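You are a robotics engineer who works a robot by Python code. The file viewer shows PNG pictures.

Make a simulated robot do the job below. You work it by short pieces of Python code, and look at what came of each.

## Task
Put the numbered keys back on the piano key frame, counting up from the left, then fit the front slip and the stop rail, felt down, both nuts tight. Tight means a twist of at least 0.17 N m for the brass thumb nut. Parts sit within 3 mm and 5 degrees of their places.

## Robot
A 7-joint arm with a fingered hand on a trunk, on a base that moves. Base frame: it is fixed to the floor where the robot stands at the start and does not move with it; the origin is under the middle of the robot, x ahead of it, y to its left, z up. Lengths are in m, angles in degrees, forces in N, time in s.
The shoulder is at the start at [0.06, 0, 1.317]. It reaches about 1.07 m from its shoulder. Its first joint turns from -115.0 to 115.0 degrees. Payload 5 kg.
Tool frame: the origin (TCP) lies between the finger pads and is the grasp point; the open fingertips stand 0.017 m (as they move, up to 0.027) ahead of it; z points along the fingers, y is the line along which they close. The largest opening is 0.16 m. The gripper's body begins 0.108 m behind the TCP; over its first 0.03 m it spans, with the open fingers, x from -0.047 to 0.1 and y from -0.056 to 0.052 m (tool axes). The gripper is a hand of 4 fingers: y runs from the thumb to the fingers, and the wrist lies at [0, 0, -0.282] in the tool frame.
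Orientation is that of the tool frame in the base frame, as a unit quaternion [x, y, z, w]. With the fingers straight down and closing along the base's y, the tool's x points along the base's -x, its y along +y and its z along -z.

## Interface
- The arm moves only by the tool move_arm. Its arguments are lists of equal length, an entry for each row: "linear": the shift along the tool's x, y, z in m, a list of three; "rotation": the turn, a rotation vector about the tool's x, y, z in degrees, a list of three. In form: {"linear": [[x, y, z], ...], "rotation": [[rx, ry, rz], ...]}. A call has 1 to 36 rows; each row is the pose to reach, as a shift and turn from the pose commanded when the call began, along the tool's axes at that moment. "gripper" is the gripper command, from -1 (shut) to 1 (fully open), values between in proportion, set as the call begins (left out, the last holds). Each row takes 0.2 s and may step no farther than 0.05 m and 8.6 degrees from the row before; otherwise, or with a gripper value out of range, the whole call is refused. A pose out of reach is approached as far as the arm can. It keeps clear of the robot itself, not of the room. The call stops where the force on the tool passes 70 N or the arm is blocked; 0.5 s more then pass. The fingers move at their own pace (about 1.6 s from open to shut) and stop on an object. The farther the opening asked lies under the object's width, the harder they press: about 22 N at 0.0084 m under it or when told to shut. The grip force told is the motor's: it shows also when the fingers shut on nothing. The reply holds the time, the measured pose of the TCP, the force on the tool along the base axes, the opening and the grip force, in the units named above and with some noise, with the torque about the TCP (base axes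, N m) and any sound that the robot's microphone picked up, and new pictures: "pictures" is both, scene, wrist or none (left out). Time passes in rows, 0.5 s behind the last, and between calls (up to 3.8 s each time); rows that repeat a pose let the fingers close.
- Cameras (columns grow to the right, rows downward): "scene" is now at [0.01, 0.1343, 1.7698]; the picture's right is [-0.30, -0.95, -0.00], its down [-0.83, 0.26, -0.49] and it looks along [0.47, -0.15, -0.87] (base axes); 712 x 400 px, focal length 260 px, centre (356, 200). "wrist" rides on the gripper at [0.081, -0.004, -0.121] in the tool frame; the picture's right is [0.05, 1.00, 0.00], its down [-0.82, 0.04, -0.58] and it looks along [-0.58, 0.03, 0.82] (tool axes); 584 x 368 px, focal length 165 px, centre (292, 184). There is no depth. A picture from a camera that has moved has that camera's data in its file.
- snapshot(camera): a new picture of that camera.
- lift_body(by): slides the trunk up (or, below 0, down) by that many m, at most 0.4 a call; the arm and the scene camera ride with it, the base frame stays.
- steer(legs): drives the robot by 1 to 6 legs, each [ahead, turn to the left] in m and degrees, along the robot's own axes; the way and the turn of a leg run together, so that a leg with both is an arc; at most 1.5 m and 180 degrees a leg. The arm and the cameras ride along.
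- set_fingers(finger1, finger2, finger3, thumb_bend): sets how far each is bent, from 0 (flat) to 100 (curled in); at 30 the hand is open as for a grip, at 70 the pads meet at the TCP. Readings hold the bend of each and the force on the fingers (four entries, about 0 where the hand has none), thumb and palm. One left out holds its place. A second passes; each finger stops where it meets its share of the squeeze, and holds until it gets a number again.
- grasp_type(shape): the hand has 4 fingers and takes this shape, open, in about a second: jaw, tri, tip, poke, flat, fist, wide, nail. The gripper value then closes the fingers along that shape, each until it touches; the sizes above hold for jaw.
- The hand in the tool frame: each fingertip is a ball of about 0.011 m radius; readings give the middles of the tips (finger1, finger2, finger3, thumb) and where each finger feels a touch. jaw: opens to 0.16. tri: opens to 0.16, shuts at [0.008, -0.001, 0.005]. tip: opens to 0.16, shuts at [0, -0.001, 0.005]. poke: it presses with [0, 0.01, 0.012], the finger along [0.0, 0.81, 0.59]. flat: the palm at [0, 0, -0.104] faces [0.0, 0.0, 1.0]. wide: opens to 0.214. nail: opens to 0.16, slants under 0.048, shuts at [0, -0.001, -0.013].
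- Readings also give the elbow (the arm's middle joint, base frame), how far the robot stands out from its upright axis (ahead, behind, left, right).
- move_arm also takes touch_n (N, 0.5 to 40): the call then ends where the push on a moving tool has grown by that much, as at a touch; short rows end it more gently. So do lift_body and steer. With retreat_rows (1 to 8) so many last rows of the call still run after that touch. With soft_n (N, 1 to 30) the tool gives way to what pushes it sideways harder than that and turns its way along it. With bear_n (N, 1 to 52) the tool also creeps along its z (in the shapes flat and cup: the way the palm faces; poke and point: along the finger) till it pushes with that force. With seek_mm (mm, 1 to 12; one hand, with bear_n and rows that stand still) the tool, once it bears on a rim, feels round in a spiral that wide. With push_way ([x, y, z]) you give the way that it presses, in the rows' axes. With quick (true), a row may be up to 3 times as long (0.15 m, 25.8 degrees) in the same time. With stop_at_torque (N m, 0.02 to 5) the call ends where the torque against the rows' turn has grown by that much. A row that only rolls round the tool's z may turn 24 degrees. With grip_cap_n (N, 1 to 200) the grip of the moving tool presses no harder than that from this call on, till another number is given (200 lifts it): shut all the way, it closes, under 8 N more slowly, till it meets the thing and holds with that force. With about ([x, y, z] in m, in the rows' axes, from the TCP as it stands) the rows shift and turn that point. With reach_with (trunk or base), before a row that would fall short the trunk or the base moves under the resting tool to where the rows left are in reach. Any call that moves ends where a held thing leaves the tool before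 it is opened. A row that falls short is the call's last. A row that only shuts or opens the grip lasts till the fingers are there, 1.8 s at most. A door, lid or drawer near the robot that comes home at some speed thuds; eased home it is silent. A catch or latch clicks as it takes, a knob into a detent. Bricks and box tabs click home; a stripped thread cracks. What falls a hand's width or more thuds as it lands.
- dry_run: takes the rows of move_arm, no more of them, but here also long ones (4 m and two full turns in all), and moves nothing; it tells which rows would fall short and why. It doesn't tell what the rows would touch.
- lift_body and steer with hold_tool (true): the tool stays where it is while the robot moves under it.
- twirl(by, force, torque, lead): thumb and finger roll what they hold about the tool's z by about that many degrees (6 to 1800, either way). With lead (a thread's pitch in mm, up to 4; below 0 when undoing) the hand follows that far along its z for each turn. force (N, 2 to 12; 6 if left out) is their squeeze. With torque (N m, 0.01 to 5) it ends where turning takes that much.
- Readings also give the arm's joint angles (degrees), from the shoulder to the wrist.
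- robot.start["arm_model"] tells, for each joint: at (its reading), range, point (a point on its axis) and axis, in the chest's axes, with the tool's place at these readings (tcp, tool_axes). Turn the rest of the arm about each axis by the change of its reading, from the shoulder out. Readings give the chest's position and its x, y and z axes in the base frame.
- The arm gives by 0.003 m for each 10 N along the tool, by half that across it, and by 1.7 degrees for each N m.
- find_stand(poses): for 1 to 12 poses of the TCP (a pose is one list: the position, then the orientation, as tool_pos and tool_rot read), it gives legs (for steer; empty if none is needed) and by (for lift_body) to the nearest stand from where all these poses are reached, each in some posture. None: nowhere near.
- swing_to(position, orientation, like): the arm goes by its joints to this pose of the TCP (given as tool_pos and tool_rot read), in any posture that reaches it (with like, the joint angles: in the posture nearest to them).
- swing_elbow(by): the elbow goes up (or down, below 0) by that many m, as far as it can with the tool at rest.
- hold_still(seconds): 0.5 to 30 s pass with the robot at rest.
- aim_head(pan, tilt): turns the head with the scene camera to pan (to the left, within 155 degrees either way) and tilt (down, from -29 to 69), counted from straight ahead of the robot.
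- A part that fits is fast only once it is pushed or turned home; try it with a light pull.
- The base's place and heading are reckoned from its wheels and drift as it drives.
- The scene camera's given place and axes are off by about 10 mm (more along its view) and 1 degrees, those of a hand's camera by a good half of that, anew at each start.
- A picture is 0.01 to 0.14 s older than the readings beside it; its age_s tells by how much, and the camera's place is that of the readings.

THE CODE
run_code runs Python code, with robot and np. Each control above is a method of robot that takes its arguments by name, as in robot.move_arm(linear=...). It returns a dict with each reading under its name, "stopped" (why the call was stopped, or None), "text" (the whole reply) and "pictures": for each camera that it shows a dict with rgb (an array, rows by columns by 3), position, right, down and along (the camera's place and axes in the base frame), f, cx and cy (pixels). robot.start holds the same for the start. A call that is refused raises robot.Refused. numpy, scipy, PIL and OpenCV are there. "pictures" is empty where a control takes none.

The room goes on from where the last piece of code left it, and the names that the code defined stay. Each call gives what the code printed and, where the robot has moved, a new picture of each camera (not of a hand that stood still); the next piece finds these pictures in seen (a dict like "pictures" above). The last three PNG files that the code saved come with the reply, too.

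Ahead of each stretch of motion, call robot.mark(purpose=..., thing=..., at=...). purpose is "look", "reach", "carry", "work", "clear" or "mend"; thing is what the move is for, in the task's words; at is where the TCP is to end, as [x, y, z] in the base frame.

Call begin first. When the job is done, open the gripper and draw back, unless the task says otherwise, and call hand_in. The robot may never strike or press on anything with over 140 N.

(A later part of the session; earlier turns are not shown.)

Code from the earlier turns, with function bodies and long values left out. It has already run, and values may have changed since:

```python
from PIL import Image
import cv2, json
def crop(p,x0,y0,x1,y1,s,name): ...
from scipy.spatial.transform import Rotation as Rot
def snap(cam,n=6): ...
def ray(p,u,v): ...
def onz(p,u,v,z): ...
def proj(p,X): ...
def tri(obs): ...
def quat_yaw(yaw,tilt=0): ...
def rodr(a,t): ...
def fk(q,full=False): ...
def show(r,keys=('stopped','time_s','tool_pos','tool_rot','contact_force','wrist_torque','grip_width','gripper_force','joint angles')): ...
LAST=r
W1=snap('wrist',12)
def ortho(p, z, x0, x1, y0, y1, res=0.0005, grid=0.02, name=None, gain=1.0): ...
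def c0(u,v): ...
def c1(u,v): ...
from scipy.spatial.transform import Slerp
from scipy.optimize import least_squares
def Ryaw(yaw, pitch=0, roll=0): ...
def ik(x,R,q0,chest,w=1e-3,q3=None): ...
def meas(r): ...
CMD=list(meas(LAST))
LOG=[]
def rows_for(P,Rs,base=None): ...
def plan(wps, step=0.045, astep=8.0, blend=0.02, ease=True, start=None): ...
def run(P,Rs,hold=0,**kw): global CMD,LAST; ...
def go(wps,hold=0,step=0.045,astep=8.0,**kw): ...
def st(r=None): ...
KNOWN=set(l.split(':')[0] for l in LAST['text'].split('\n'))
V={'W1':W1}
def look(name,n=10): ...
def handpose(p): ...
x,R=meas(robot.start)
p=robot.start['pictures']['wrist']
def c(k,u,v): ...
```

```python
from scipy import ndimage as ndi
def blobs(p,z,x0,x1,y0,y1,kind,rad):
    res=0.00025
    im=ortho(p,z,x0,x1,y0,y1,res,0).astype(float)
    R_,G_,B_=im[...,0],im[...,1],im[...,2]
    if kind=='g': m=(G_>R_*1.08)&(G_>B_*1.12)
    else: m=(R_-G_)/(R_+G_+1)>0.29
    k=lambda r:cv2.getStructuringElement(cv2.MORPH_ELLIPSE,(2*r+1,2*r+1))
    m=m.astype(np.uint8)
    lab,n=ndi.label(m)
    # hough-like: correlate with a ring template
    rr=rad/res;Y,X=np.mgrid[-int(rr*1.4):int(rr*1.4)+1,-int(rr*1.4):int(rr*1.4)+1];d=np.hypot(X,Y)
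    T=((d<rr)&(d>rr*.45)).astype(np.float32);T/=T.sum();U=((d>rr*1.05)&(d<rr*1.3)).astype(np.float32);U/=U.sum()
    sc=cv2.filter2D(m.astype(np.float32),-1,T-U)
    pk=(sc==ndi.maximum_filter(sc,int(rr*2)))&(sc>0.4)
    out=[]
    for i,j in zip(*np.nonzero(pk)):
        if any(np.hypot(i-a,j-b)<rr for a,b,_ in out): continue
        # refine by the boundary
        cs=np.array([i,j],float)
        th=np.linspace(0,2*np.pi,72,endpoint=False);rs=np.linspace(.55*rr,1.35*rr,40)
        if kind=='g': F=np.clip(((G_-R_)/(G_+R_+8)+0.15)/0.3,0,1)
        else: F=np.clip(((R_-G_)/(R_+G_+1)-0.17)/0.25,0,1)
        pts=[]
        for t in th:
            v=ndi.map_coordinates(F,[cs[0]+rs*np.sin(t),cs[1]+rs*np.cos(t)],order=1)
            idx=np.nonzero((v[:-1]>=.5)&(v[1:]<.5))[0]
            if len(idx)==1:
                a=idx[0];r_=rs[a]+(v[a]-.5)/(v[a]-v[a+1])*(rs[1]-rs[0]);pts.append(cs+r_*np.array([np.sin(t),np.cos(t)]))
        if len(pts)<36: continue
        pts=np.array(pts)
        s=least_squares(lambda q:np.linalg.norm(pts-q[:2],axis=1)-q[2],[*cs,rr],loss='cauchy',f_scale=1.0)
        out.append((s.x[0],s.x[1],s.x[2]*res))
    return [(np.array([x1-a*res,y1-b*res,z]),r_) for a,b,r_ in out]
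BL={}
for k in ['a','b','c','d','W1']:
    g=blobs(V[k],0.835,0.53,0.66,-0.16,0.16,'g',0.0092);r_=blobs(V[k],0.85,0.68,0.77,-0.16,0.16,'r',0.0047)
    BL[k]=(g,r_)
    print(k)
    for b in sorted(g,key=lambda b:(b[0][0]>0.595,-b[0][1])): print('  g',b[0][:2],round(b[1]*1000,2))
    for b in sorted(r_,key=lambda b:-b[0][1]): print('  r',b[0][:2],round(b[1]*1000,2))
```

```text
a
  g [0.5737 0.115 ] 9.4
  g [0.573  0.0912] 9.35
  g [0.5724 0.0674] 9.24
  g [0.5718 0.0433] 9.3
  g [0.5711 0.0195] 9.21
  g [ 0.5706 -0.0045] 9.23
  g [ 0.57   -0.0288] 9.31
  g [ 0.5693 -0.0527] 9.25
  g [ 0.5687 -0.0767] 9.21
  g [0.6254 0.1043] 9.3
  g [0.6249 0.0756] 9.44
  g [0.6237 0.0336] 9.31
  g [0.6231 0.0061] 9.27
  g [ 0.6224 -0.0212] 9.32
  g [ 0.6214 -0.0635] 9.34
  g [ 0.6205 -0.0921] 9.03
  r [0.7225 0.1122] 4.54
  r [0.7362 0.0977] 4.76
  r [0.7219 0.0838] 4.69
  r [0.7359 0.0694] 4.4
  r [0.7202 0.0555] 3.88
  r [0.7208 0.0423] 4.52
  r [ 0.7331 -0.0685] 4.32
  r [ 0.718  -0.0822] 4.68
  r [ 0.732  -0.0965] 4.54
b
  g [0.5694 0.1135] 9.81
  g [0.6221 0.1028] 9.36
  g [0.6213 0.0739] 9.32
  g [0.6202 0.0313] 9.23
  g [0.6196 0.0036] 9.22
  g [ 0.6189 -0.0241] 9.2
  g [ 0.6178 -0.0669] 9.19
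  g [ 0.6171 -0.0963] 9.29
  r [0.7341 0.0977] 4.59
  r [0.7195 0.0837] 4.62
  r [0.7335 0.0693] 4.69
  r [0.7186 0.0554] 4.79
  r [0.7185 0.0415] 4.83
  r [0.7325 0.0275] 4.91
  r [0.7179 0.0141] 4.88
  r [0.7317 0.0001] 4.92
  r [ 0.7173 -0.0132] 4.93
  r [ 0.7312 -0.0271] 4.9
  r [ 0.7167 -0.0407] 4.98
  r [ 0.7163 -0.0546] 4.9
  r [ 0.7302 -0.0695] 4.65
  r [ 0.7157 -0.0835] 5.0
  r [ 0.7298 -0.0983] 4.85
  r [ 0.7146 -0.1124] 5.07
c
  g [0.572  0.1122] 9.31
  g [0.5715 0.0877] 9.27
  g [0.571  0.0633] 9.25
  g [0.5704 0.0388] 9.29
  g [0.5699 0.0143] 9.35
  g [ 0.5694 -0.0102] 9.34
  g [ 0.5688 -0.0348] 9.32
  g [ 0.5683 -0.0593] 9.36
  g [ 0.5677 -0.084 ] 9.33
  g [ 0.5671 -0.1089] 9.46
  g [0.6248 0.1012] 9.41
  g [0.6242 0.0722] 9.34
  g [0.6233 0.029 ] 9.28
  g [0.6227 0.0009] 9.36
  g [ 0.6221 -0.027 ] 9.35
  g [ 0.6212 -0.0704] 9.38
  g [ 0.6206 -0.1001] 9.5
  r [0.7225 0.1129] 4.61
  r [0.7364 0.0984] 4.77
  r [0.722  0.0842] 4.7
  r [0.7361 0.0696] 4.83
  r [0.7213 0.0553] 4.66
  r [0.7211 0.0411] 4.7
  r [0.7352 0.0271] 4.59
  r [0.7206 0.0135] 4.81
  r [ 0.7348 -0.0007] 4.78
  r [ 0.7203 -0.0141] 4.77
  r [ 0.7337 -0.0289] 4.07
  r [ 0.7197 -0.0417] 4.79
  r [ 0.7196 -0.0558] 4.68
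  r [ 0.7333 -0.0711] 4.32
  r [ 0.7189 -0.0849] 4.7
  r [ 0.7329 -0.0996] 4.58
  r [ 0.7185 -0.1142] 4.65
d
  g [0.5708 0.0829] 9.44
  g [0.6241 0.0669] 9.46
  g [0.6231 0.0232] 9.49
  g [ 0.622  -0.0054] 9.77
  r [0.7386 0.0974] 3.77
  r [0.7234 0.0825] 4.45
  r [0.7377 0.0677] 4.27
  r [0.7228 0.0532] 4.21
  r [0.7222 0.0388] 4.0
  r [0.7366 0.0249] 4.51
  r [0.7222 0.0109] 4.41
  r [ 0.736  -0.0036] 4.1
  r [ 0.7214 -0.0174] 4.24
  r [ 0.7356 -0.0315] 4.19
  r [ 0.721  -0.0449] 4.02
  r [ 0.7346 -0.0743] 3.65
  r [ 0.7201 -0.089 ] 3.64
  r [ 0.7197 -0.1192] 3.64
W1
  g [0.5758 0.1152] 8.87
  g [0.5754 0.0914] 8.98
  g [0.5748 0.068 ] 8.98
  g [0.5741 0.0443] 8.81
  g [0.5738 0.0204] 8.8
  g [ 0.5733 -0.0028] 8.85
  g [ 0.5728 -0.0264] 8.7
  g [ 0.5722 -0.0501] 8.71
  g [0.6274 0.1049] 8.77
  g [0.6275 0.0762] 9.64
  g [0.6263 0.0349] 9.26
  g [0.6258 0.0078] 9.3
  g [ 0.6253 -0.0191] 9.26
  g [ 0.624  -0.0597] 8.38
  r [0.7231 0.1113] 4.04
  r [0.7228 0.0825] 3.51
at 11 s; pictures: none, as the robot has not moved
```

```python
WH=[1,3,5,6,8,10,12,13,15,17];BK=[2,4,7,9,11,14,16]
# nominal lateral place of each key's tail, in white pitches from the left edge
tail={}
for i in range(5): tail[i+1]=(i+.5)*3/5; tail[i+13]=7+(i+.5)*3/5
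for i in range(7): tail[i+6]=3+(i+.5)*4/7
head={n:i+.5 for i,n in enumerate(WH)};head.update({n:tail[n] for n in BK})
OBS=[]  # (view, id, u, v)
for k,(g,r_) in BL.items():
    sh={'a':0.003,'b':0.001,'c':-0.003,'d':-0.005,'W1':0.004}[k]
    for X,rad in g:
        ids=WH if X[0]<0.595 else BK
        n=min(ids,key=lambda n:abs(0.1255+sh*0.5-head[n]*0.0242-X[1]+sh*0.5*(head[n]/5)))
        if abs(rad-0.0093)<0.0004 or k=='W1': OBS.append((k,('g',n),*proj(V[k],X)))
    for X,rad in r_:
        ids=WH if X[0]<0.7275+X[1]*0.02 else BK
        n=min(ids,key=lambda n:abs(0.1195+sh*0.5-tail[n]*0.0238-X[1]))
        if rad>0.0042: OBS.append((k,('r',n),*proj(V[k],X)))
print([(o[0],o[1]) for o in OBS])
def campose(p,cal):
    Rc=np.stack([p['right'],p['down'],p['along']],1)
    U,_,Vt=np.linalg.svd(Rc);Rc=U@Vt
    return p['position']+Rc@cal[3:6],Rc@Rot.from_rotvec(cal[:3]).as_matrix()
def projc(p,X,cal,cp=None):
    C,Rc=cp or campose(p,cal);Y=(np.asarray(X)-C)@Rc;xy=Y[...,:2]/Y[...,2:]
    r2=(xy**2).sum(-1,keepdims=True)
    return xy*(1+cal[7]*r2)*p['f']*(1+cal[6])+[p['cx'],p['cy']]
def fpt(id,m):
    x0,y0,yaw,pitch,zg,zr,xw,xb,xrb=m
    t,n=id
    if t=='g': a,b,z=(xw if n in WH else xb),head[n],zg
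    else: a,b,z=(0 if n in WH else xrb),tail[n],zr
    b=(5-b)*pitch
    return np.array([x0+a*np.cos(yaw)-b*np.sin(yaw),y0+a*np.sin(yaw)+b*np.cos(yaw),z])
def fit(free,verbose=True):
    def res(x):
        cal=np.zeros(8);cal[free]=x[9:];cps={k:campose(V[k],cal) for k in BL}
        e=[projc(V[k],fpt(id,x[:9]),cal,cps[k])-[u,v] for k,id,u,v in OBS]
        return np.r_[np.ravel(e),0.1*cal[:3]/0.01,0.1*cal[3:6]/0.005]
    s=least_squares(res,np.r_[0.72,0,-0.02,0.0238,0.835,0.85,-0.15,-0.098,0.014,np.zeros(len(free))],loss='soft_l1',f_scale=0.2,x_scale=0.001)
    cal=np.zeros(8);cal[free]=s.x[9:];e=s.fun[:-6].reshape(-1,2)
    print('model',s.x[:9],'\nrot deg',np.degrees(cal[:3]),'t mm',cal[3:6]*1000,'f,k',cal[6:],'rms',np.sqrt((e**2).mean()),'med',np.median(abs(e)))
    for k in BL: print('  ',k,e[[o[0]==k for o in OBS]].mean(0),e[[o[0]==k for o in OBS]].std(0))
    return s.x[:9],cal,e
m,cal,e=fit([0,1,2,3,4,5]);m,cal,e=fit([0,1,2,3,4,5,6]);m,cal,e=fit([0,1,2,3,4,5,6,7])
```

```text
[('a', ('g', 2)), ('a', ('g', 4)), ('a', ('g', 7)), ('a', ('g', 9)), ('a', ('g', 11)), ('a', ('g', 14)), ('a', ('g', 16)), ('a', ('g', 1)), ('a', ('g', 3)), ('a', ('g', 5)), ('a', ('g', 6)), ('a', ('g', 8)), ('a', ('g', 10)), ('a', ('g', 12)), ('a', ('g', 13)), ('a', ('g', 15)), ('a', ('r', 2)), ('a', ('r', 4)), ('a', ('r', 14)), ('a', ('r', 16)), ('a', ('r', 1)), ('a', ('r', 3)), ('a', ('r', 6)), ('a', ('r', 15)), ('b', ('g', 2)), ('b', ('g', 4)), ('b', ('g', 7)), ('b', ('g', 9)), ('b', ('g', 11)), ('b', ('g', 14)), ('b', ('g', 16)), ('b', ('r', 2)), ('b', ('r', 4)), ('b', ('r', 7)), ('b', ('r', 9)), ('b', ('r', 11)), ('b', ('r', 14)), ('b', ('r', 16)), ('b', ('r', 3)), ('b', ('r', 5)), ('b', ('r', 6)), ('b', ('r', 8)), ('b', ('r', 10)), ('b', ('r', 12)), ('b', ('r', 13)), ('b', ('r', 15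)), ('b', ('r', 17)), ('c', ('g', 2)), ('c', ('g', 4)), ('c', ('g', 7)), ('c', ('g', 9)), ('c', ('g', 11)), ('c', ('g', 14)), ('c', ('g', 16)), ('c', ('g', 1)), ('c', ('g', 3)), ('c', ('g', 5)), ('c', ('g', 6)), ('c', ('g', 8)), ('c', ('g', 10)), ('c', ('g', 12)), ('c', ('g', 13)), ('c', ('g', 15)), ('c', ('g', 17)), ('c', ('r', 2)), ('c', ('r', 4)), ('c', ('r', 7)), ('c', ('r', 9)), ('c', ('r', 14)), ('c', ('r', 16)), ('c', ('r', 1)), ('c', ('r', 3)), ('c', ('r', 5)), ('c', ('r', 6)), ('c', ('r', 8)), ('c', ('r', 10)), ('c', ('r', 12)), ('c', ('r', 13)), ('c', ('r', 15)), ('c', ('r', 17)), ('d', ('g', 4)), ('d', ('g', 7)), ('d', ('g', 3)), ('d', ('r', 4)), ('d', ('r', 7)), ('d', ('r', 3)), ('d', ('r', 5)), ('d', ('r', 8)), ('d', ('r', 10)), ('W1', ('g', 4)), ('W1', ('g', 2)), ('W1', ('g', 7)), ('W1', ('g', 9)), ('W1', ('g', 11)), ('W1', ('g', 14)), ('W1', ('g', 1)), ('W1', ('g', 3)), ('W1', ('g', 5)), ('W1', ('g', 6)), ('W1', ('g', 10)), ('W1', ('g', 12)), ('W1', ('g', 8)), ('W1', ('g', 13))]
model [ 0.722  -0.0015 -0.0194  0.0237  0.8116  0.8214 -0.1477 -0.0964  0.0141] 
rot deg [0.6821 0.4706 0.0723] t mm [ -3.5609 -11.6865  29.0312] f,k [0. 0.] rms 0.4297606989309866 med 0.17439780005291539
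   a [ 0.1202 -0.3106] [0.2355 0.1046]
   b [0.0065 1.006 ] [0.1513 0.4522]
   c [-0.0537 -0.1234] [0.1406 0.1258]
   d [0.1046 0.1936] [0.1506 0.2321]
   W1 [-0.187   0.1668] [0.3197 0.0742]
model [ 0.7223 -0.0032 -0.0154  0.0237  0.8357  0.8458 -0.1481 -0.0967  0.0142] 
rot deg [ 0.2382  0.6556 -0.0985] t mm [-5.9731  0.9394  5.5619] f,k [0.0144 0.    ] rms 0.43343611464779813 med 0.15981613205076428
   a [ 0.1029 -0.205 ] [0.212  0.1172]
   b [0.0212 1.0188] [0.158  0.4895]
   c [-0.0793 -0.1728] [0.1445 0.175 ]
   d [0.1419 0.2261] [0.1166 0.2444]
   W1 [-0.1465  0.0925] [0.3139 0.0695]
model [ 0.7217 -0.0035 -0.0154  0.0238  0.8381  0.848  -0.1485 -0.0969  0.0142] 
rot deg [ 0.1551  0.5362 -0.1383] t mm [-5.7998  1.4206  2.9544] f,k [ 0.0146 -0.0017] rms 0.4340962663420352 med 0.1529118688690474
   a [ 0.1068 -0.1762] [0.2413 0.0803]
   b [0.0372 1.0444] [0.1096 0.4811]
   c [-0.0725 -0.1745] [0.1099 0.16  ]
   d [0.1474 0.2386] [0.1095 0.2928]
   W1 [-0.1005  0.0978] [0.2857 0.0841]
at 11 s; pictures: none, as the robot has not moved
```

```python
def shift(a,b):
    g=lambda p:cv2.cvtColor(p['rgb'],cv2.COLOR_RGB2GRAY)[0:120,150:450].astype(np.float32)
    w=np.eye(2,3,dtype=np.float32)
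    _,w=cv2.findTransformECC(g(a),g(b),w,cv2.MOTION_TRANSLATION,(3,50,1e-5));return w[:,2]
for i in range(4):
    r=robot.snapshot(camera='wrist');p=r['pictures']['wrist'];print(r['text'],r['taken'],p['position'],p['along'],p['age_s'],shift(V['d'],p))
for i in range(3):
    r=robot.hold_still(seconds=0.5);LAST=r;st(r);print(r['chest position'],r['chest axes'])
    p=snap('wrist',4);print(p['position'],p['along'],p['age_s'],shift(V['d'],p))
    x,R=fk(np.array(r['joint angles']));print('fk',x@np.array(r['chest axes'])+r['chest position'])
```

```text
taken  [0.6386 0.266  1.0789] [ 0.3491 -0.4639 -0.8141] 0.056 [-0.0009  0.0008]
taken  [0.6386 0.266  1.0789] [ 0.3491 -0.4639 -0.8141] 0.056 [-0.0032  0.0058]
taken  [0.6386 0.266  1.0789] [ 0.3491 -0.4639 -0.8141] 0.056 [0.0007 0.0003]
taken  [0.6386 0.266  1.0789] [ 0.3491 -0.4639 -0.8141] 0.056 [ 0.0022 -0.0011]
t 11.3 pos [0.6859 0.2003 0.9588] ypr [-55.03  -0.31  -0.35] dCMD [-4.1  0.3 -1.2] F [0.0, -1.1, 0.2] T [0.02, -0.01, 0.04] w 0.16 gf 0.1 ff [0.0, 0.0, 0.1, 0.0, 0.0, 0.0] q [16.7, 29.1, 50.4, 106.1, -45.0, 67.6, -8.5] STOP None
    ['mean force: [-0.19, -0.03, -0.06]']
[0.157, -0.0007, 1.0968] [[1.0, -0.0009, -0.0001], [0.0009, 1.0, -0.0001], [0.0001, 0.0001, 1.0]]
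[0.6381 0.2652 1.079 ] [ 0.3511 -0.4599 -0.8156] 0.033 [ 0.4247 -0.4636]
fk [0.6867 0.2011 0.9583]
t 11.8 pos [0.6859 0.2004 0.9588] ypr [-55.03  -0.11  -0.2 ] dCMD [-4.1  0.4 -1.2] F [0.6, 0.1, -0.3] T [-0.02, 0.0, 0.02] w 0.16 gf 0.0 ff [0.1, 0.0, 0.0, 0.0, 0.0, 0.0] q [16.7, 29.1, 50.4, 106.1, -45.0, 67.6, -8.6] STOP None
    ['mean force: [0.11, -0.12, 0.16]']
[0.1569, -0.0006, 1.0968] [[1.0, -0.0009, -0.0001], [0.0009, 1.0, -0.0001], [0.0001, 0.0001, 1.0]]
[0.638  0.2653 1.079 ] [ 0.3515 -0.4597 -0.8156] 0.043 [ 0.4516 -0.3853]
fk [0.6866 0.2012 0.9583]
t 12.3 pos [0.6859 0.2003 0.9588] ypr [-55.03  -0.11  -0.2 ] dCMD [-4.1  0.3 -1.2] F [-0.1, 0.0, -0.7] T [0.01, -0.02, 0.03] w 0.16 gf 0.1 ff [0.0, 0.0, 0.0, 0.0, 0.0, 0.0] q [16.7, 29.1, 50.4, 106.1, -45.0, 67.6, -8.6] STOP None
    ['mean force: [0.05, 0.15, -0.36]']
[0.1569, -0.0006, 1.0968] [[1.0, -0.001, -0.0001], [0.001, 1.0, -0.0001], [0.0001, 0.0001, 1.0]]
[0.638  0.2652 1.079 ] [ 0.3515 -0.4597 -0.8156] 0.054 [ 0.4609 -0.4313]
fk [0.6866 0.2011 0.9583]
at 12 s; pictures: scene, wrist
```

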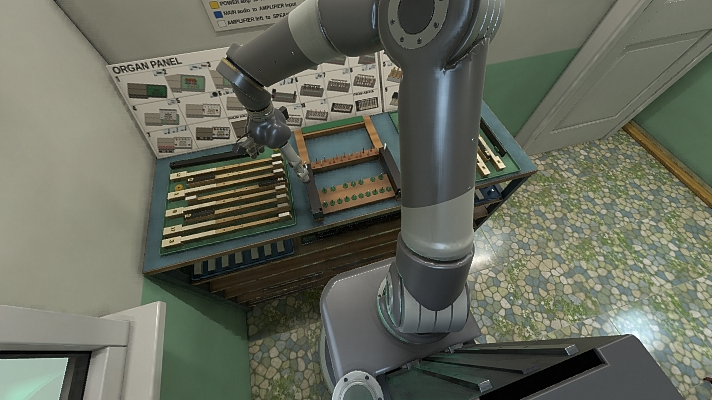

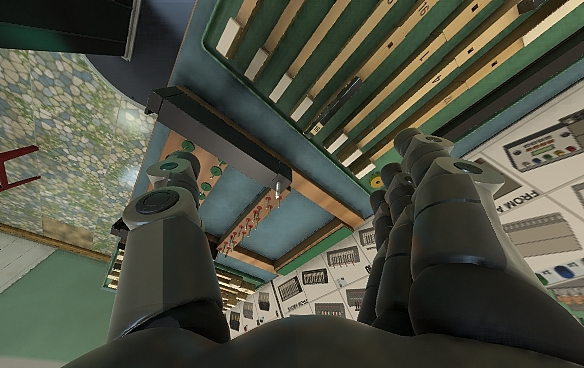

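```python
look('d2',12)
p=V['d2'];x,R=meas(LAST);Rc=np.stack([p['right'],p['down'],p['along']],1)
print(R.inv().apply(p['position']-x),'\n',R.as_matrix().T@Rc)
def calview(p,cal):
    q=dict(p);C,Rc=campose(p,cal);q['position']=C;q['right'],q['down'],q['along']=Rc.T;q['f']=p['f']*(1+cal[6]);return q
m,CAL,e=fit([0,1,2,3,4,5,6])
ortho(calview(V['d2'],CAL),0.838,0.55,0.9,0.18,0.5,0.0003,0.02,'a.png')
crop(V['d2'],280,0,584,190,4.5,'b.png')
```

```text
[ 0.0804 -0.0025 -0.1203] 
 [[ 0.0498 -0.8154 -0.5767]
 [ 0.9987  0.0417  0.0274]
 [ 0.0017 -0.5773  0.8166]]
model [ 0.7223 -0.0032 -0.0154  0.0237  0.8357  0.8458 -0.1481 -0.0967  0.0142] 
rot deg [ 0.2382  0.6556 -0.0985] t mm [-5.9731  0.9394  5.5619] f,k [0.0144 0.    ] rms 0.43343611464779813 med 0.15981613205076428
   a [ 0.1029 -0.205 ] [0.212  0.1172]
   b [0.0212 1.0188] [0.158  0.4895]
   c [-0.0793 -0.1728] [0.1445 0.175 ]
   d [0.1419 0.2261] [0.1166 0.2444]
   W1 [-0.1465  0.0925] [0.3139 0.0695]
at 12 s; pictures: a.png, b.png
```

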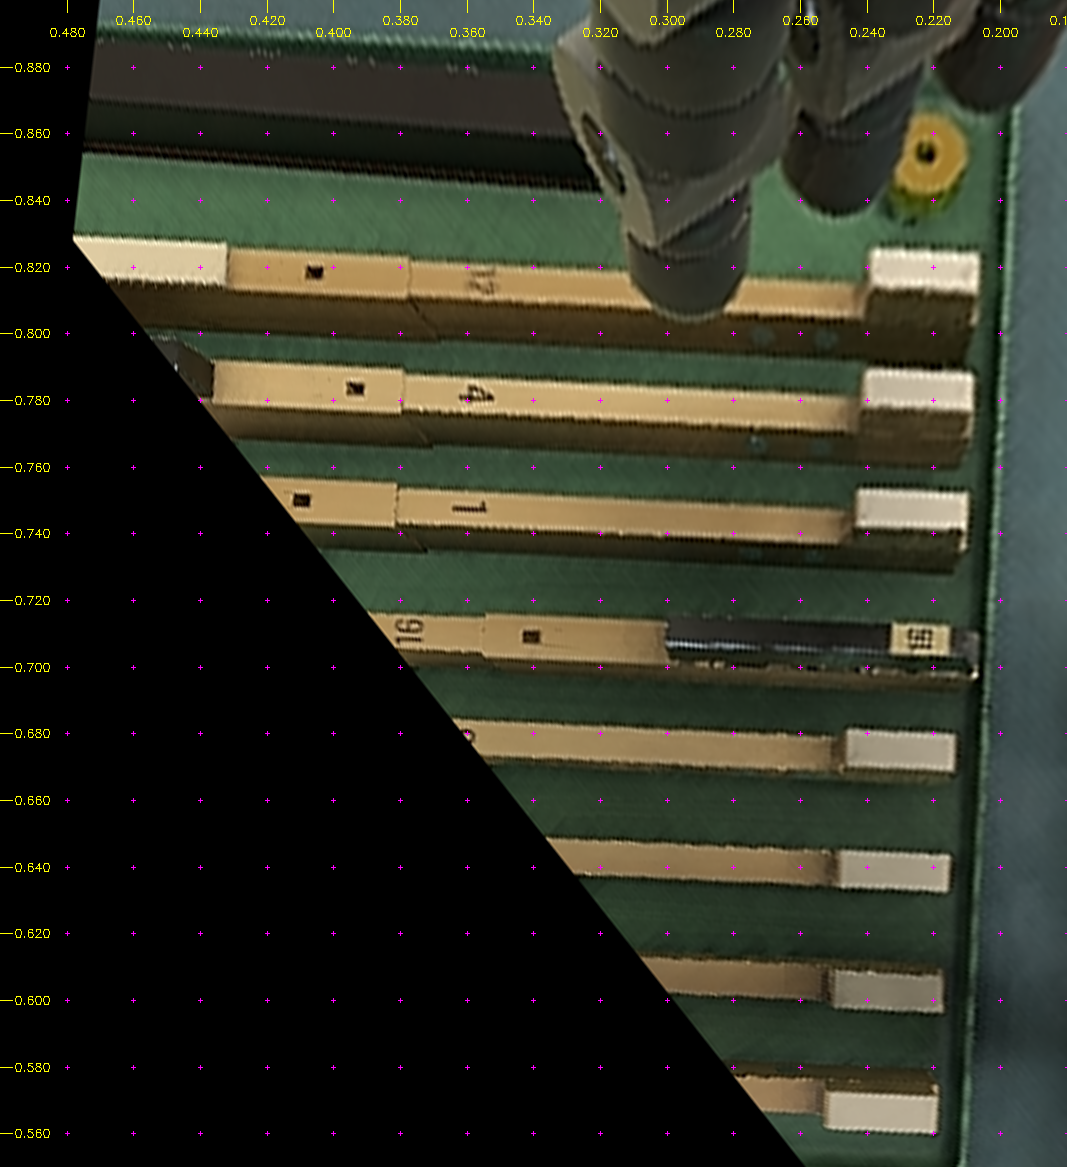

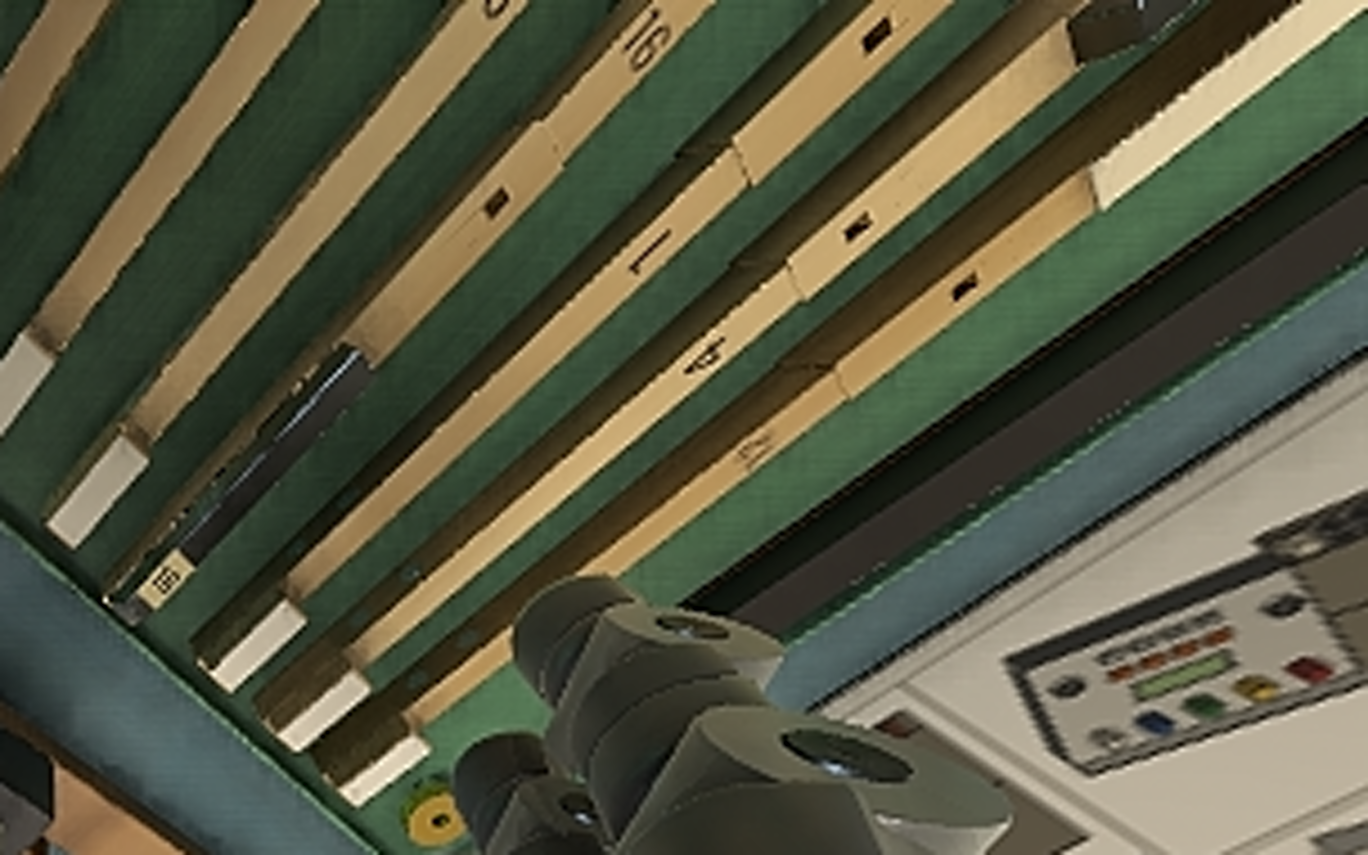

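```python
def gv(w): return float(np.clip(2*w/0.16-1,-1,1))
def settle(s=0.5):
    global LAST
    r=robot.hold_still(seconds=s);LAST=r;LOG.append({k:v for k,v in r.items() if k!='pictures'});return r
CMD=list(meas(LAST))
robot.mark(purpose='reach',thing='key 1',at=[0.747,0.347,0.84])
go([((0.735,0.32,0.925),Ryaw(-85)),((0.747,0.347,0.89),Ryaw(-92.8))],step=0.028,gripper=gv(0.018));st()
settle();st();print(LAST['fingertips'],LAST['bend'])
look('e',12)
p=V['e'];x,R=meas(LAST);Rc=np.stack([p['right'],p['down'],p['along']],1)
print(R.inv().apply(p['position']-x),'\n',R.as_matrix().T@Rc)
crop(V['e'],92,0,492,300,3.2,'a.png')
S=snap('scene',4);crop(S,170,70,330,230,6,'b.png')
```

```text
t 14.4 pos [0.7484 0.3489 0.8917] ypr [-92.75   0.32  -0.01] dCMD [1.4 1.9 1.7] F [-0.3, 0.1, 0.0] T [0.01, -0.02, -0.02] w 0.0424 gf 0.0 ff [0.0, 0.0, 0.1, 0.1, 0.1, 0.0] q [-9.4, 47.3, 37.3, 82.4, -50.2, 71.1, 35.9] STOP None
    ["joints allow a turn about the tool's z of: [240.0, -210.0]"]
t 14.9 pos [0.7484 0.3487 0.8915] ypr [-92.75   0.32  -0.01] dCMD [1.4 1.7 1.5] F [-0.1, -0.7, 0.2] T [0.0, 0.01, -0.02] w 0.0212 gf 3.3 ff [0.0, 0.1, 0.0, 0.0, 0.0, 0.0] q [-9.4, 47.3, 37.3, 82.4, -50.2, 71.1, 35.8] STOP None
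    ['mean force: [0.51, 0.09, -0.31]']
[[0.0305, 0.0189, 0.0066], [0.0004, 0.0191, 0.006], [-0.0297, 0.0188, 0.0063], [0.0004, -0.0259, 0.0043]] [66.0, 66.0, 66.0, 64.0]
[ 0.0817 -0.0034 -0.1202] 
 [[ 0.0508 -0.8151 -0.577 ]
 [ 0.9987  0.043   0.0273]
 [ 0.0026 -0.5776  0.8162]]
at 15 s; pictures: scene, wrist, a.png, b.png
```

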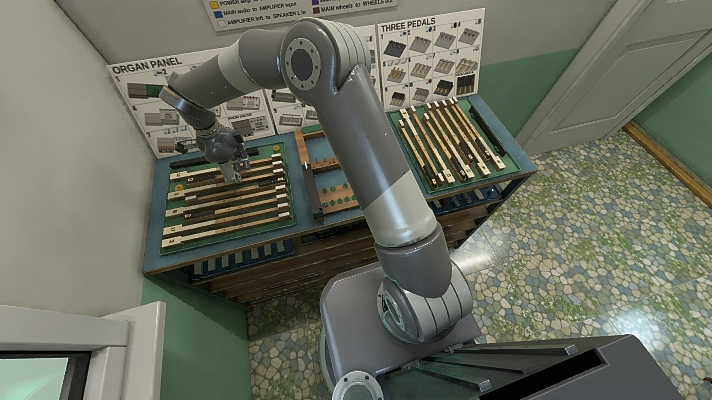

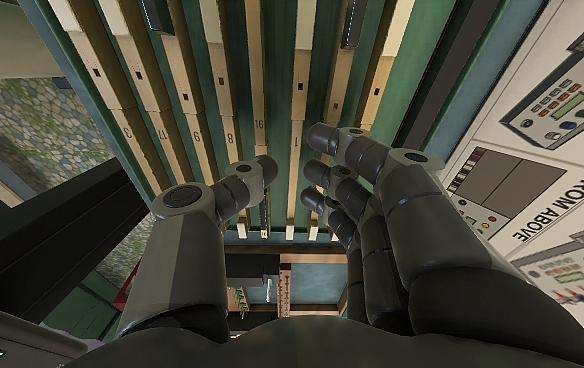

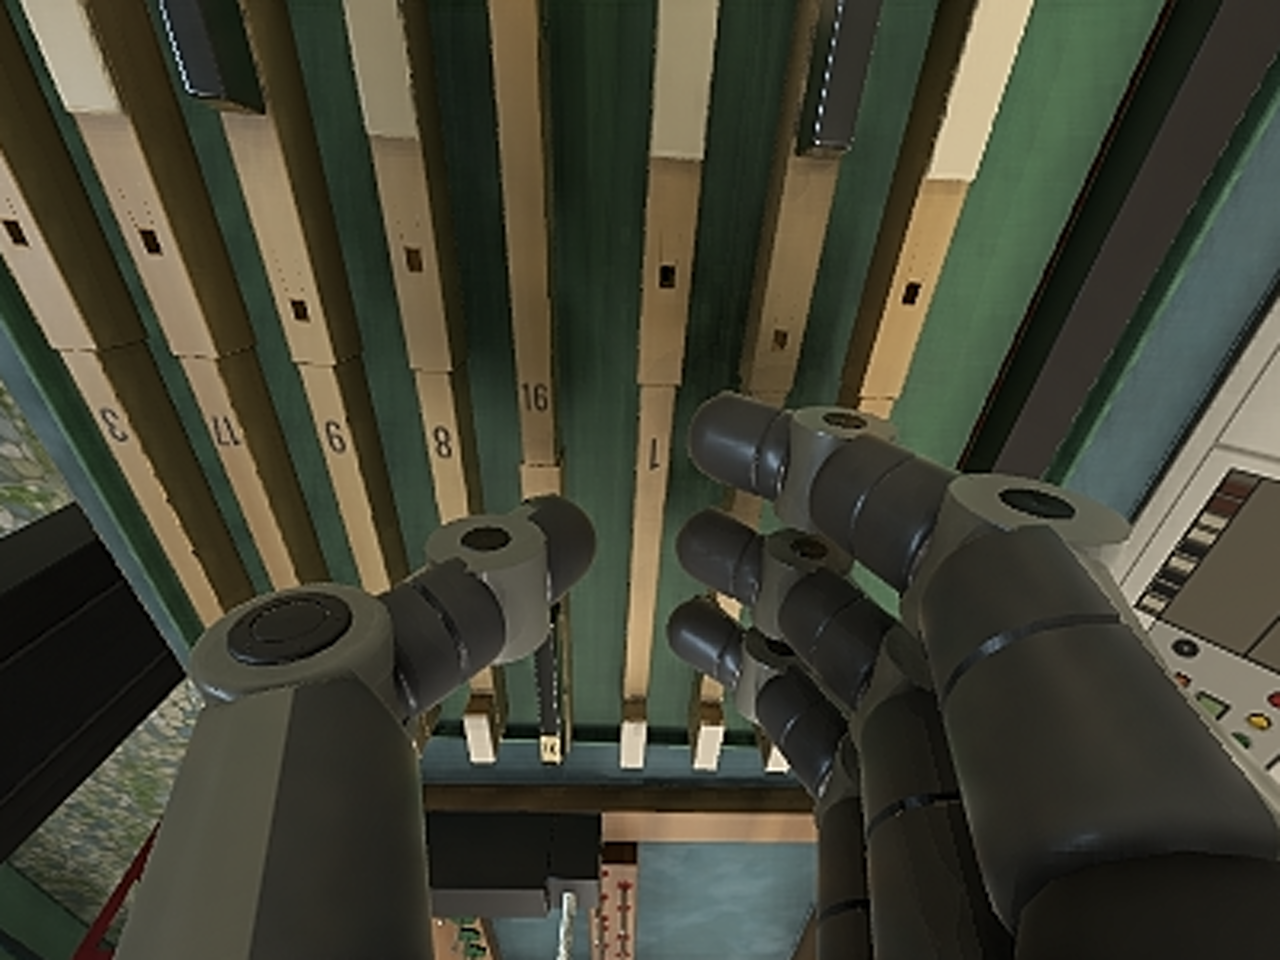

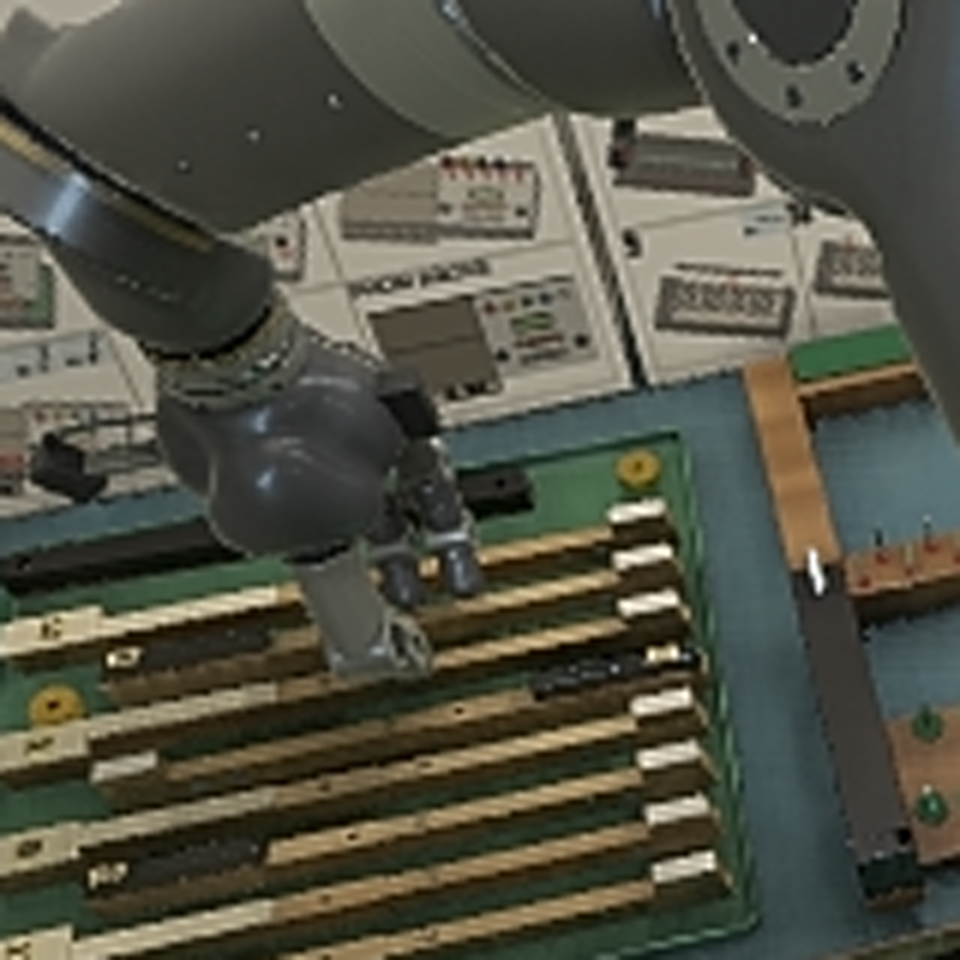

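```python
settle();st();print(LAST['fingertips'],LAST['bend']);look('e',12)
TCT=np.array([0.081,-0.0037,-0.1208])
M=np.array([[0.0525,-0.8153,-0.5765],[0.9986,0.0432,0.0295],[0.0008,-0.5773,0.8166]]);U,_,Vt=np.linalg.svd(M);RCT=U@Vt
def toolview(p,cal):
    q=dict(p);q['position']=TCT;q['right'],q['down'],q['along']=RCT.T;return calview(q,cal)
def onplane(p,u,v,ax,val):
    d=ray(p,u,v);return p['position']+d*(val-p['position'][ax])/d[ax]
tv=toolview(V['e'],CAL)
for n,(u,v),x in [('f1 dip',(845,420),0.041),('f1 pip',(1035,503),0.0425),('f2 dip',(808,546),0.011),('th ip',(485,540),0.011),('th mcp',(288,627),0.013)]:
    print(n,onplane(tv,92+u/3.2,v/3.2,0,x))
im=cv2.resize(V['e']['rgb'][100:240,200:400],None,fx=6,fy=6,interpolation=cv2.INTER_CUBIC)
def sil(tv,c,r=0.011):
    d=c-tv['position'];L=np.linalg.norm(d);d/=L;a=np.cross(d,[0,1,0]);a/=np.linalg.norm(a);b=np.cross(d,a)
    t=np.linspace(0,2*np.pi,60);rr=r*np.sqrt(1-(r/L)**2)
    return proj(tv,c-d*r*r/L+rr*(np.cos(t)[:,None]*a+np.sin(t)[:,None]*b))
for c_ in LAST['fingertips']:
    for u,v in sil(tv,np.array(c_)): cv2.circle(im,(int((u-200)*6),int((v-100)*6)),1,(255,255,0),-1)
    for u,v in sil(toolview(V['e'],np.zeros(8)),np.array(c_)): cv2.circle(im,(int((u-200)*6),int((v-100)*6)),1,(255,0,0),-1)
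Image.fromarray(im).save('a.png')
E=calview(V['e'],CAL);D=calview(V['d2'],CAL)
for n,a,b in [('h1',(667,277),(877,36)),('h4',(780,340),(857,229)),('h12',(911,293),(965,286))]:
    print(n,tri([(E,92+a[0]/3.2,a[1]/3.2),(D,280+b[0]/4.5,b[1]/4.5)]))
ortho(E,0.838,0.55,0.87,0.19,0.49,0.0003,0.02,'b.png')
```

```text
t 15.4 pos [0.7485 0.3486 0.8916] ypr [-92.75   0.32  -0.01] dCMD [1.5 1.6 1.6] F [-0.1, 0.0, -0.8] T [0.0, 0.02, 0.0] w 0.0192 gf 0.0 ff [0.0, 0.0, 0.1, 0.0, 0.1, 0.0] q [-9.4, 47.3, 37.3, 82.4, -50.2, 71.1, 35.8] STOP None
    ['mean force: [0.11, 0.19, -0.46]']
[[0.0293, 0.0188, 0.0059], [-0.0004, 0.0173, 0.0057], [-0.0301, 0.0174, 0.0058], [0.0, -0.0207, 0.0033]] [67.0, 67.0, 67.0, 65.0]
f1 dip [0.041  0.0408 0.0056]
f1 pip [ 0.0425  0.0571 -0.0387]
f2 dip [ 0.011   0.0378 -0.0007]
th ip [ 0.011  -0.0417 -0.0054]
th mcp [ 0.013  -0.0677 -0.0424]
h1 (array([0.7519, 0.4123, 0.8339]), [array([0.1, 0.1]), array([ 0. , -0.1])])
h4 (array([0.7867, 0.3961, 0.833 ]), [array([-0., -0.]), array([0., 0.])])
h12 (array([0.8224, 0.4091, 0.8329]), [array([-0.3, -0.2]), array([0.1, 0.3])])
at 15 s; pictures: scene, wrist, a.png, b.png
```

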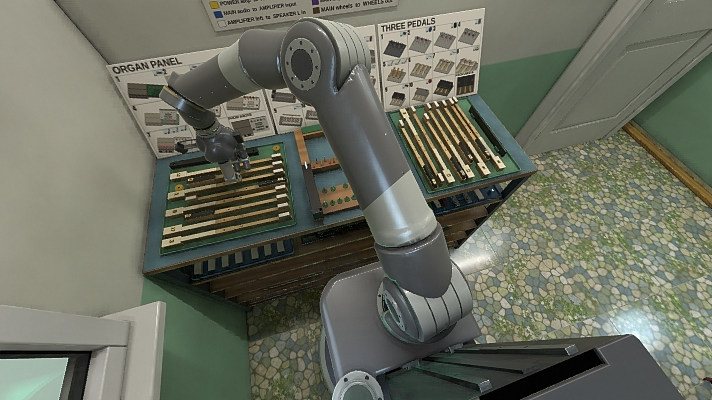

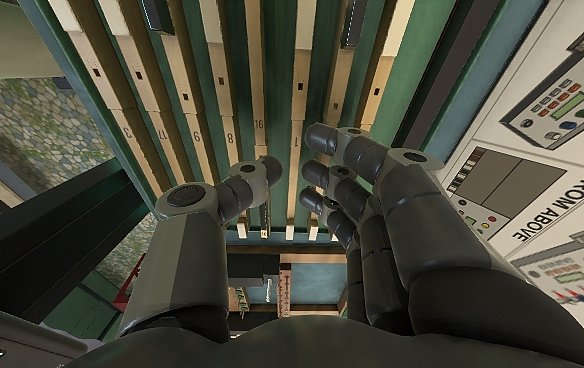

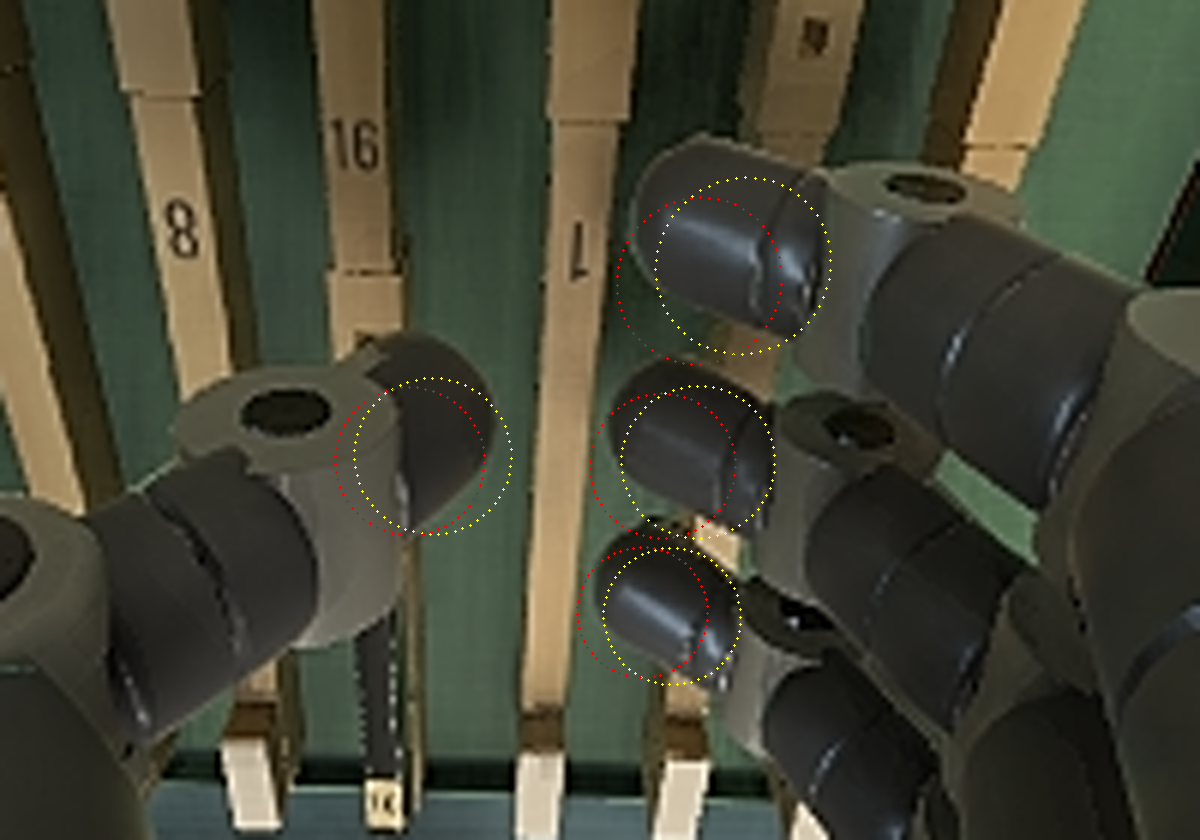

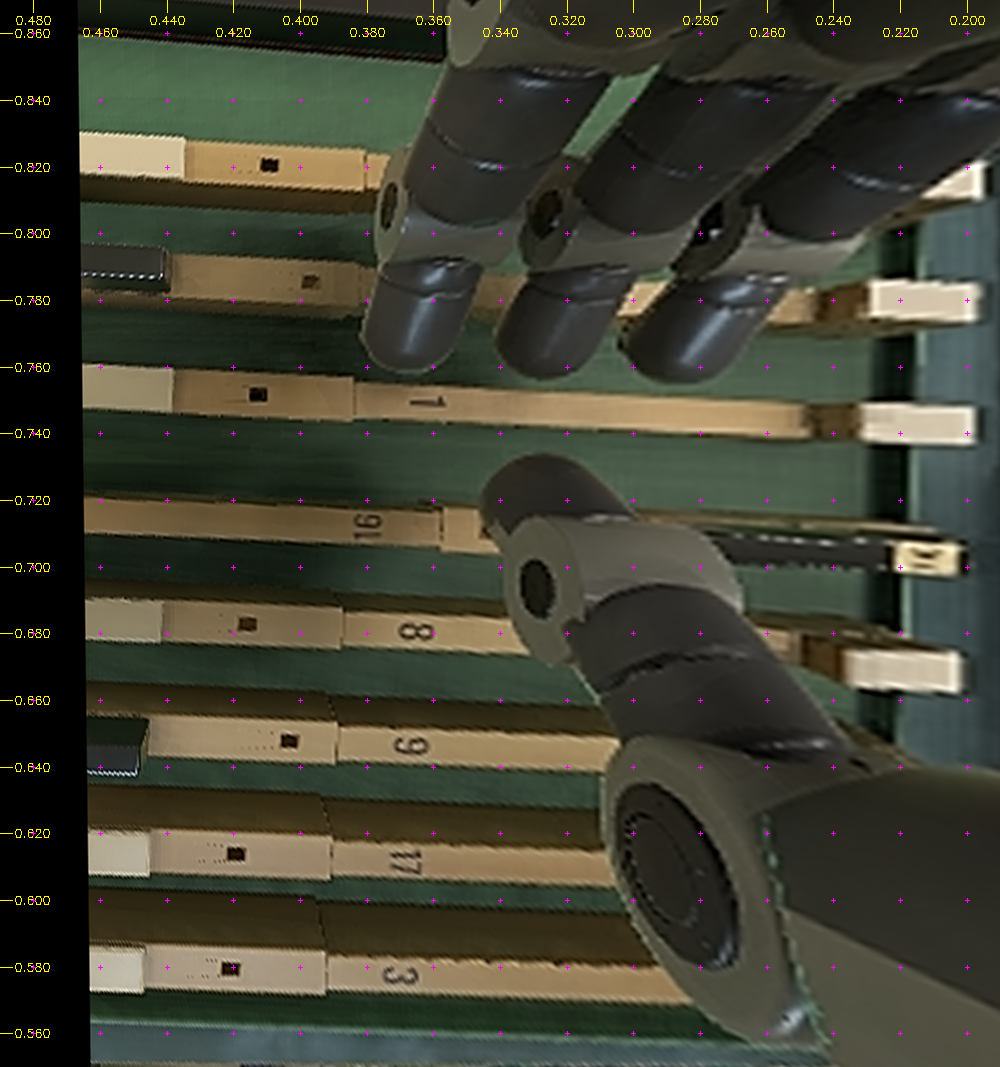

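```python
sift=cv2.SIFT_create(nfeatures=6000,contrastThreshold=0.02)
def handmask(p):
    m=np.full((368,584),255,np.uint8)
    if p.get('read',{}).get('grip_width',0.16)>0.1:
        cv2.fillPoly(m,[np.array([(60,368),(105,330),(118,210),(143,165),(170,146),(205,155),(204,215),(228,330),(290,310),(358,315),(365,190),(378,160),(390,135),(410,123),(458,135),(508,175),(510,235),(584,310),(584,368)])],0)
    else:
        cv2.fillPoly(m,[np.array([(60,368),(112,330),(145,205),(175,180),(222,165),(265,150),(286,165),(268,210),(232,228),(232,318),(345,312),(342,250),(296,208),(298,130),(318,118),(372,126),(400,144),(450,156),(452,190),(520,255),(584,290),(584,368)])],0)
    return m
def feats(p):
    if 'kp' not in p:
        g=cv2.cvtColor(cv2.resize(p['rgb'],None,fx=2,fy=2,interpolation=cv2.INTER_CUBIC),cv2.COLOR_RGB2GRAY)
        kp,d=sift.detectAndCompute(g,cv2.resize(handmask(p),None,fx=2,fy=2,interpolation=cv2.INTER_NEAREST))
        p['kp']=(np.array([k.pt for k in kp])+0.25)/2;d=np.sqrt(d/d.sum(1,keepdims=True));p['de']=d
    return p['kp'],p['de']
def rays(p,uv,cal,dp=None):
    C,Rc=campose(p,cal)
    if dp is not None: C=C+dp[3:];Rc=Rot.from_rotvec(dp[:3]).as_matrix()@Rc
    xy=(uv-[p['cx'],p['cy']])/(p['f']*(1+cal[6]));xy=xy*(1-cal[7]*(xy**2).sum(-1,keepdims=True))
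    d=np.c_[xy,np.ones(len(xy))]@Rc.T;return C,d/np.linalg.norm(d,axis=1)[:,None]
def match(a,b,cal,tol=0.02):
    ka,da=feats(V[a]);kb,db=feats(V[b])
    Ca,ra=rays(V[a],ka,cal);Cb,rb=rays(V[b],kb,cal);t=Cb-Ca;t/=np.linalg.norm(t)
    n=np.cross(t,ra);n/=np.linalg.norm(n,axis=1)[:,None];epi=abs(n@rb.T)
    Dm=np.sqrt(np.maximum(2-2*da@db.T,0));Dg=np.where(epi<tol,Dm,9)
    j=Dg.argmin(1);s=np.sort(Dm,1);d0=Dg.min(1);second=np.where(s[:,0]<d0-1e-6,s[:,0],s[:,1])
    ok=(d0<0.85*second)&(d0<0.45)&(Dg.argmin(0)[j]==np.arange(len(j)))
    return ka[ok],kb[j[ok]]
import itertools
PAIRS={}
for a,b in itertools.combinations(['W1','a','b','c','d2','e'],2):
    A,B=match(a,b,CAL)
    if len(A)>8: PAIRS[a,b]=(A,B)
    print(a,b,len(A))
```

```text
W1 a 171
W1 b 41
W1 c 36
W1 d2 7
W1 e 9
a b 168
a c 139
a d2 43
a e 10
b c 314
b d2 79
b e 2
c d2 79
c e 5
d2 e 40
at 15 s; pictures: none, as the robot has not moved
```

```python
SIG={'W1':(0.03,0.3),'a':(0.2,1.5),'b':(0.2,1.5),'c':(0.2,1.5),'d2':(0.03,0.3),'e':(0.03,0.3)}
# re-extract felts in the settled view d2
def feltobs(k,cal,m,dp=None):
    p=calview(V[k],cal);out=[]
    for kind,z,xr,rad in(('g',m[4],(0.53,0.66),0.0092),('r',m[5],(0.68,0.77),0.0047)):
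        for X,r_ in blobs(p,z,*xr,-0.16,0.16,kind,rad):
            n=min(range(1,18),key=lambda n:np.linalg.norm(fpt((kind,n),m)-X))
            if np.linalg.norm(fpt((kind,n),m)-X)<0.004 and abs(r_-rad)<0.0006: out.append((k,(kind,n),*proj(p,X)))
    return out
OBS=[o for o in OBS if o[0]!='d']+feltobs('d2',CAL,m)
print(len(feltobs('d2',CAL,m)))
def ba(free,m0,cal0):
    names=list(SIG)
    def unpack(x):
        cal=np.zeros(8);cal[free]=x[9:9+len(free)];return x[:9],cal,dict(zip(names,x[9+len(free):].reshape(-1,6)))
    def parts(x):
        mm,cal,dp=unpack(x);cps={}
        for k in names:
            C,Rc=campose(V[k],cal);cps[k]=(C+dp[k][3:],Rot.from_rotvec(dp[k][:3]).as_matrix()@Rc)
        e1=np.ravel([projc(V[k],fpt(id,mm),cal,cps[k])-[u,v] for k,id,u,v in OBS])/0.12
        e2=[]
        for (a,b),(A,B) in PAIRS.items():
            Ca,ra=rays(V[a],A,cal,dp[a]);Cb,rb=rays(V[b],B,cal,dp[b]);t=Cb-Ca;t/=np.linalg.norm(t)
            na=np.cross(t,ra);nb=np.cross(t,rb)
            e2.append((na*rb).sum(1)/np.sqrt((na**2).sum(1)+(nb**2).sum(1))*166/0.15)
        e3=np.concatenate([np.r_[np.degrees(dp[k][:3])/SIG[k][0],dp[k][3:]*1000/SIG[k][1]] for k in names]+[cal[:3]/0.01,cal[3:6]/0.005])
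        return e1,np.concatenate(e2),e3
    rob=lambda e:np.sign(e)*np.sqrt(2*np.log1p(e**2/2))
    def res(x):
        a,b,c_=parts(x);return np.r_[rob(a),rob(b),c_]
    s=least_squares(res,np.r_[m0,cal0[free],np.zeros(6*len(names))],x_scale=0.001)
    mm,cal,dp=unpack(s.x);a,b,c_=parts(s.x);sd=np.sqrt(np.diag(np.linalg.inv(s.jac.T@s.jac)))
    print('cost',s.cost,'model',mm,'\n rot deg',np.degrees(cal[:3]),'t cam mm',cal[3:6]*1000,'t tool',RCT@cal[3:6]*1000,'f,k',cal[6:],'med',np.median(abs(a))*.12,np.median(abs(b))*.15,'\n sd',sd[9:9+len(free)]*1000)
    for k in names: print('  ',k,np.round(np.degrees(dp[k][:3]),2),np.round(dp[k][3:]*1000,1))
    return mm,cal,dp
r1=ba([0,1,2,3,4,5],m,CAL);r2=ba([0,1,2,3,4,5,6],m,CAL);r3=ba([0,1,2,3,4,5,6,7],m,CAL)
```

```text
10
cost 1300.8619869255049 model [ 0.7248 -0.0001 -0.0183  0.0236  0.8446  0.856  -0.1472 -0.0961  0.014 ] 
 rot deg [0.0453 0.559  0.0395] t cam mm [-1.9004  6.5018  4.3871] t tool [-7.9304 -1.4867 -0.1728] f,k [0. 0.] med 0.051692868872976305 0.1164075871464621 
 sd [0.8676 1.1372 1.4465 1.2544 3.0231 4.1316]
   W1 [ 0.01  0.   -0.02] [-0.  -0.1 -0.3]
   a [-0.09 -0.01  0.05] [-0.5  0.7  1.4]
   b [-0.08 -0.01  0.05] [ 1.4 -0.   1.7]
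   c [-0.11  0.08 -0.1 ] [-0.1  0.4  1.4]
   d2 [-0.01 -0.01  0.03] [0.1 0.  0.3]
   e [ 0.01  0.01 -0.01] [-0.1 -0.  -0.2]
cost 1291.3145265860098 model [ 0.7265 -0.0004 -0.0163  0.0236  0.843   0.8545 -0.1473 -0.0961  0.014 ] 
 rot deg [-0.1904  0.6617 -0.0183] t cam mm [-1.9033  5.6757  3.6133] t tool [-6.8108 -1.5483 -0.3277] f,k [0.0128 0.    ] med 0.06647005021021357 0.116951069793652 
 sd [0.96   1.1867 1.4297 1.2546 3.0215 4.1315 1.9616]
   W1 [ 0.01 -0.01 -0.  ] [-0.  -0.  -0.2]
   a [-0.09 -0.06  0.06] [-0.3  0.5  0.9]
   b [-0.07  0.03  0.09] [ 2.1 -0.8  1.5]
   c [-0.11  0.1  -0.09] [ 0.2 -0.3  1.3]
   d2 [ 0.01 -0.01  0.01] [0.  0.1 0.4]
   e [ 0.01  0.02 -0.01] [-0.  -0.1 -0.3]
cost 1289.281471402641 model [ 0.7263 -0.0006 -0.016   0.0236  0.8433  0.8546 -0.1474 -0.0962  0.014 ] 
 rot deg [-0.1728  0.6185 -0.0364] t cam mm [-1.9606  5.8373  3.7509] t tool [-7.0249 -1.5944 -0.3086] f,k [ 0.0111 -0.0006] med 0.06284706887112179 0.11817879635336229 
 sd [0.9743 1.2253 1.4337 1.2528 3.0224 4.132  2.083  0.2544]
   W1 [ 0.   -0.01 -0.01] [-0.  -0.  -0.2]
   a [-0.08 -0.06  0.06] [-0.4  0.5  0.9]
   b [-0.03  0.04  0.11] [ 2.  -0.9  1.5]
   c [-0.07  0.11 -0.06] [ 0.1 -0.4  1.3]
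   d2 [ 0.01 -0.02  0.02] [0.  0.1 0.3]
   e [ 0.01  0.02 -0.01] [-0.  -0.1 -0.3]
at 15 s; pictures: none, as the robot has not moved
```

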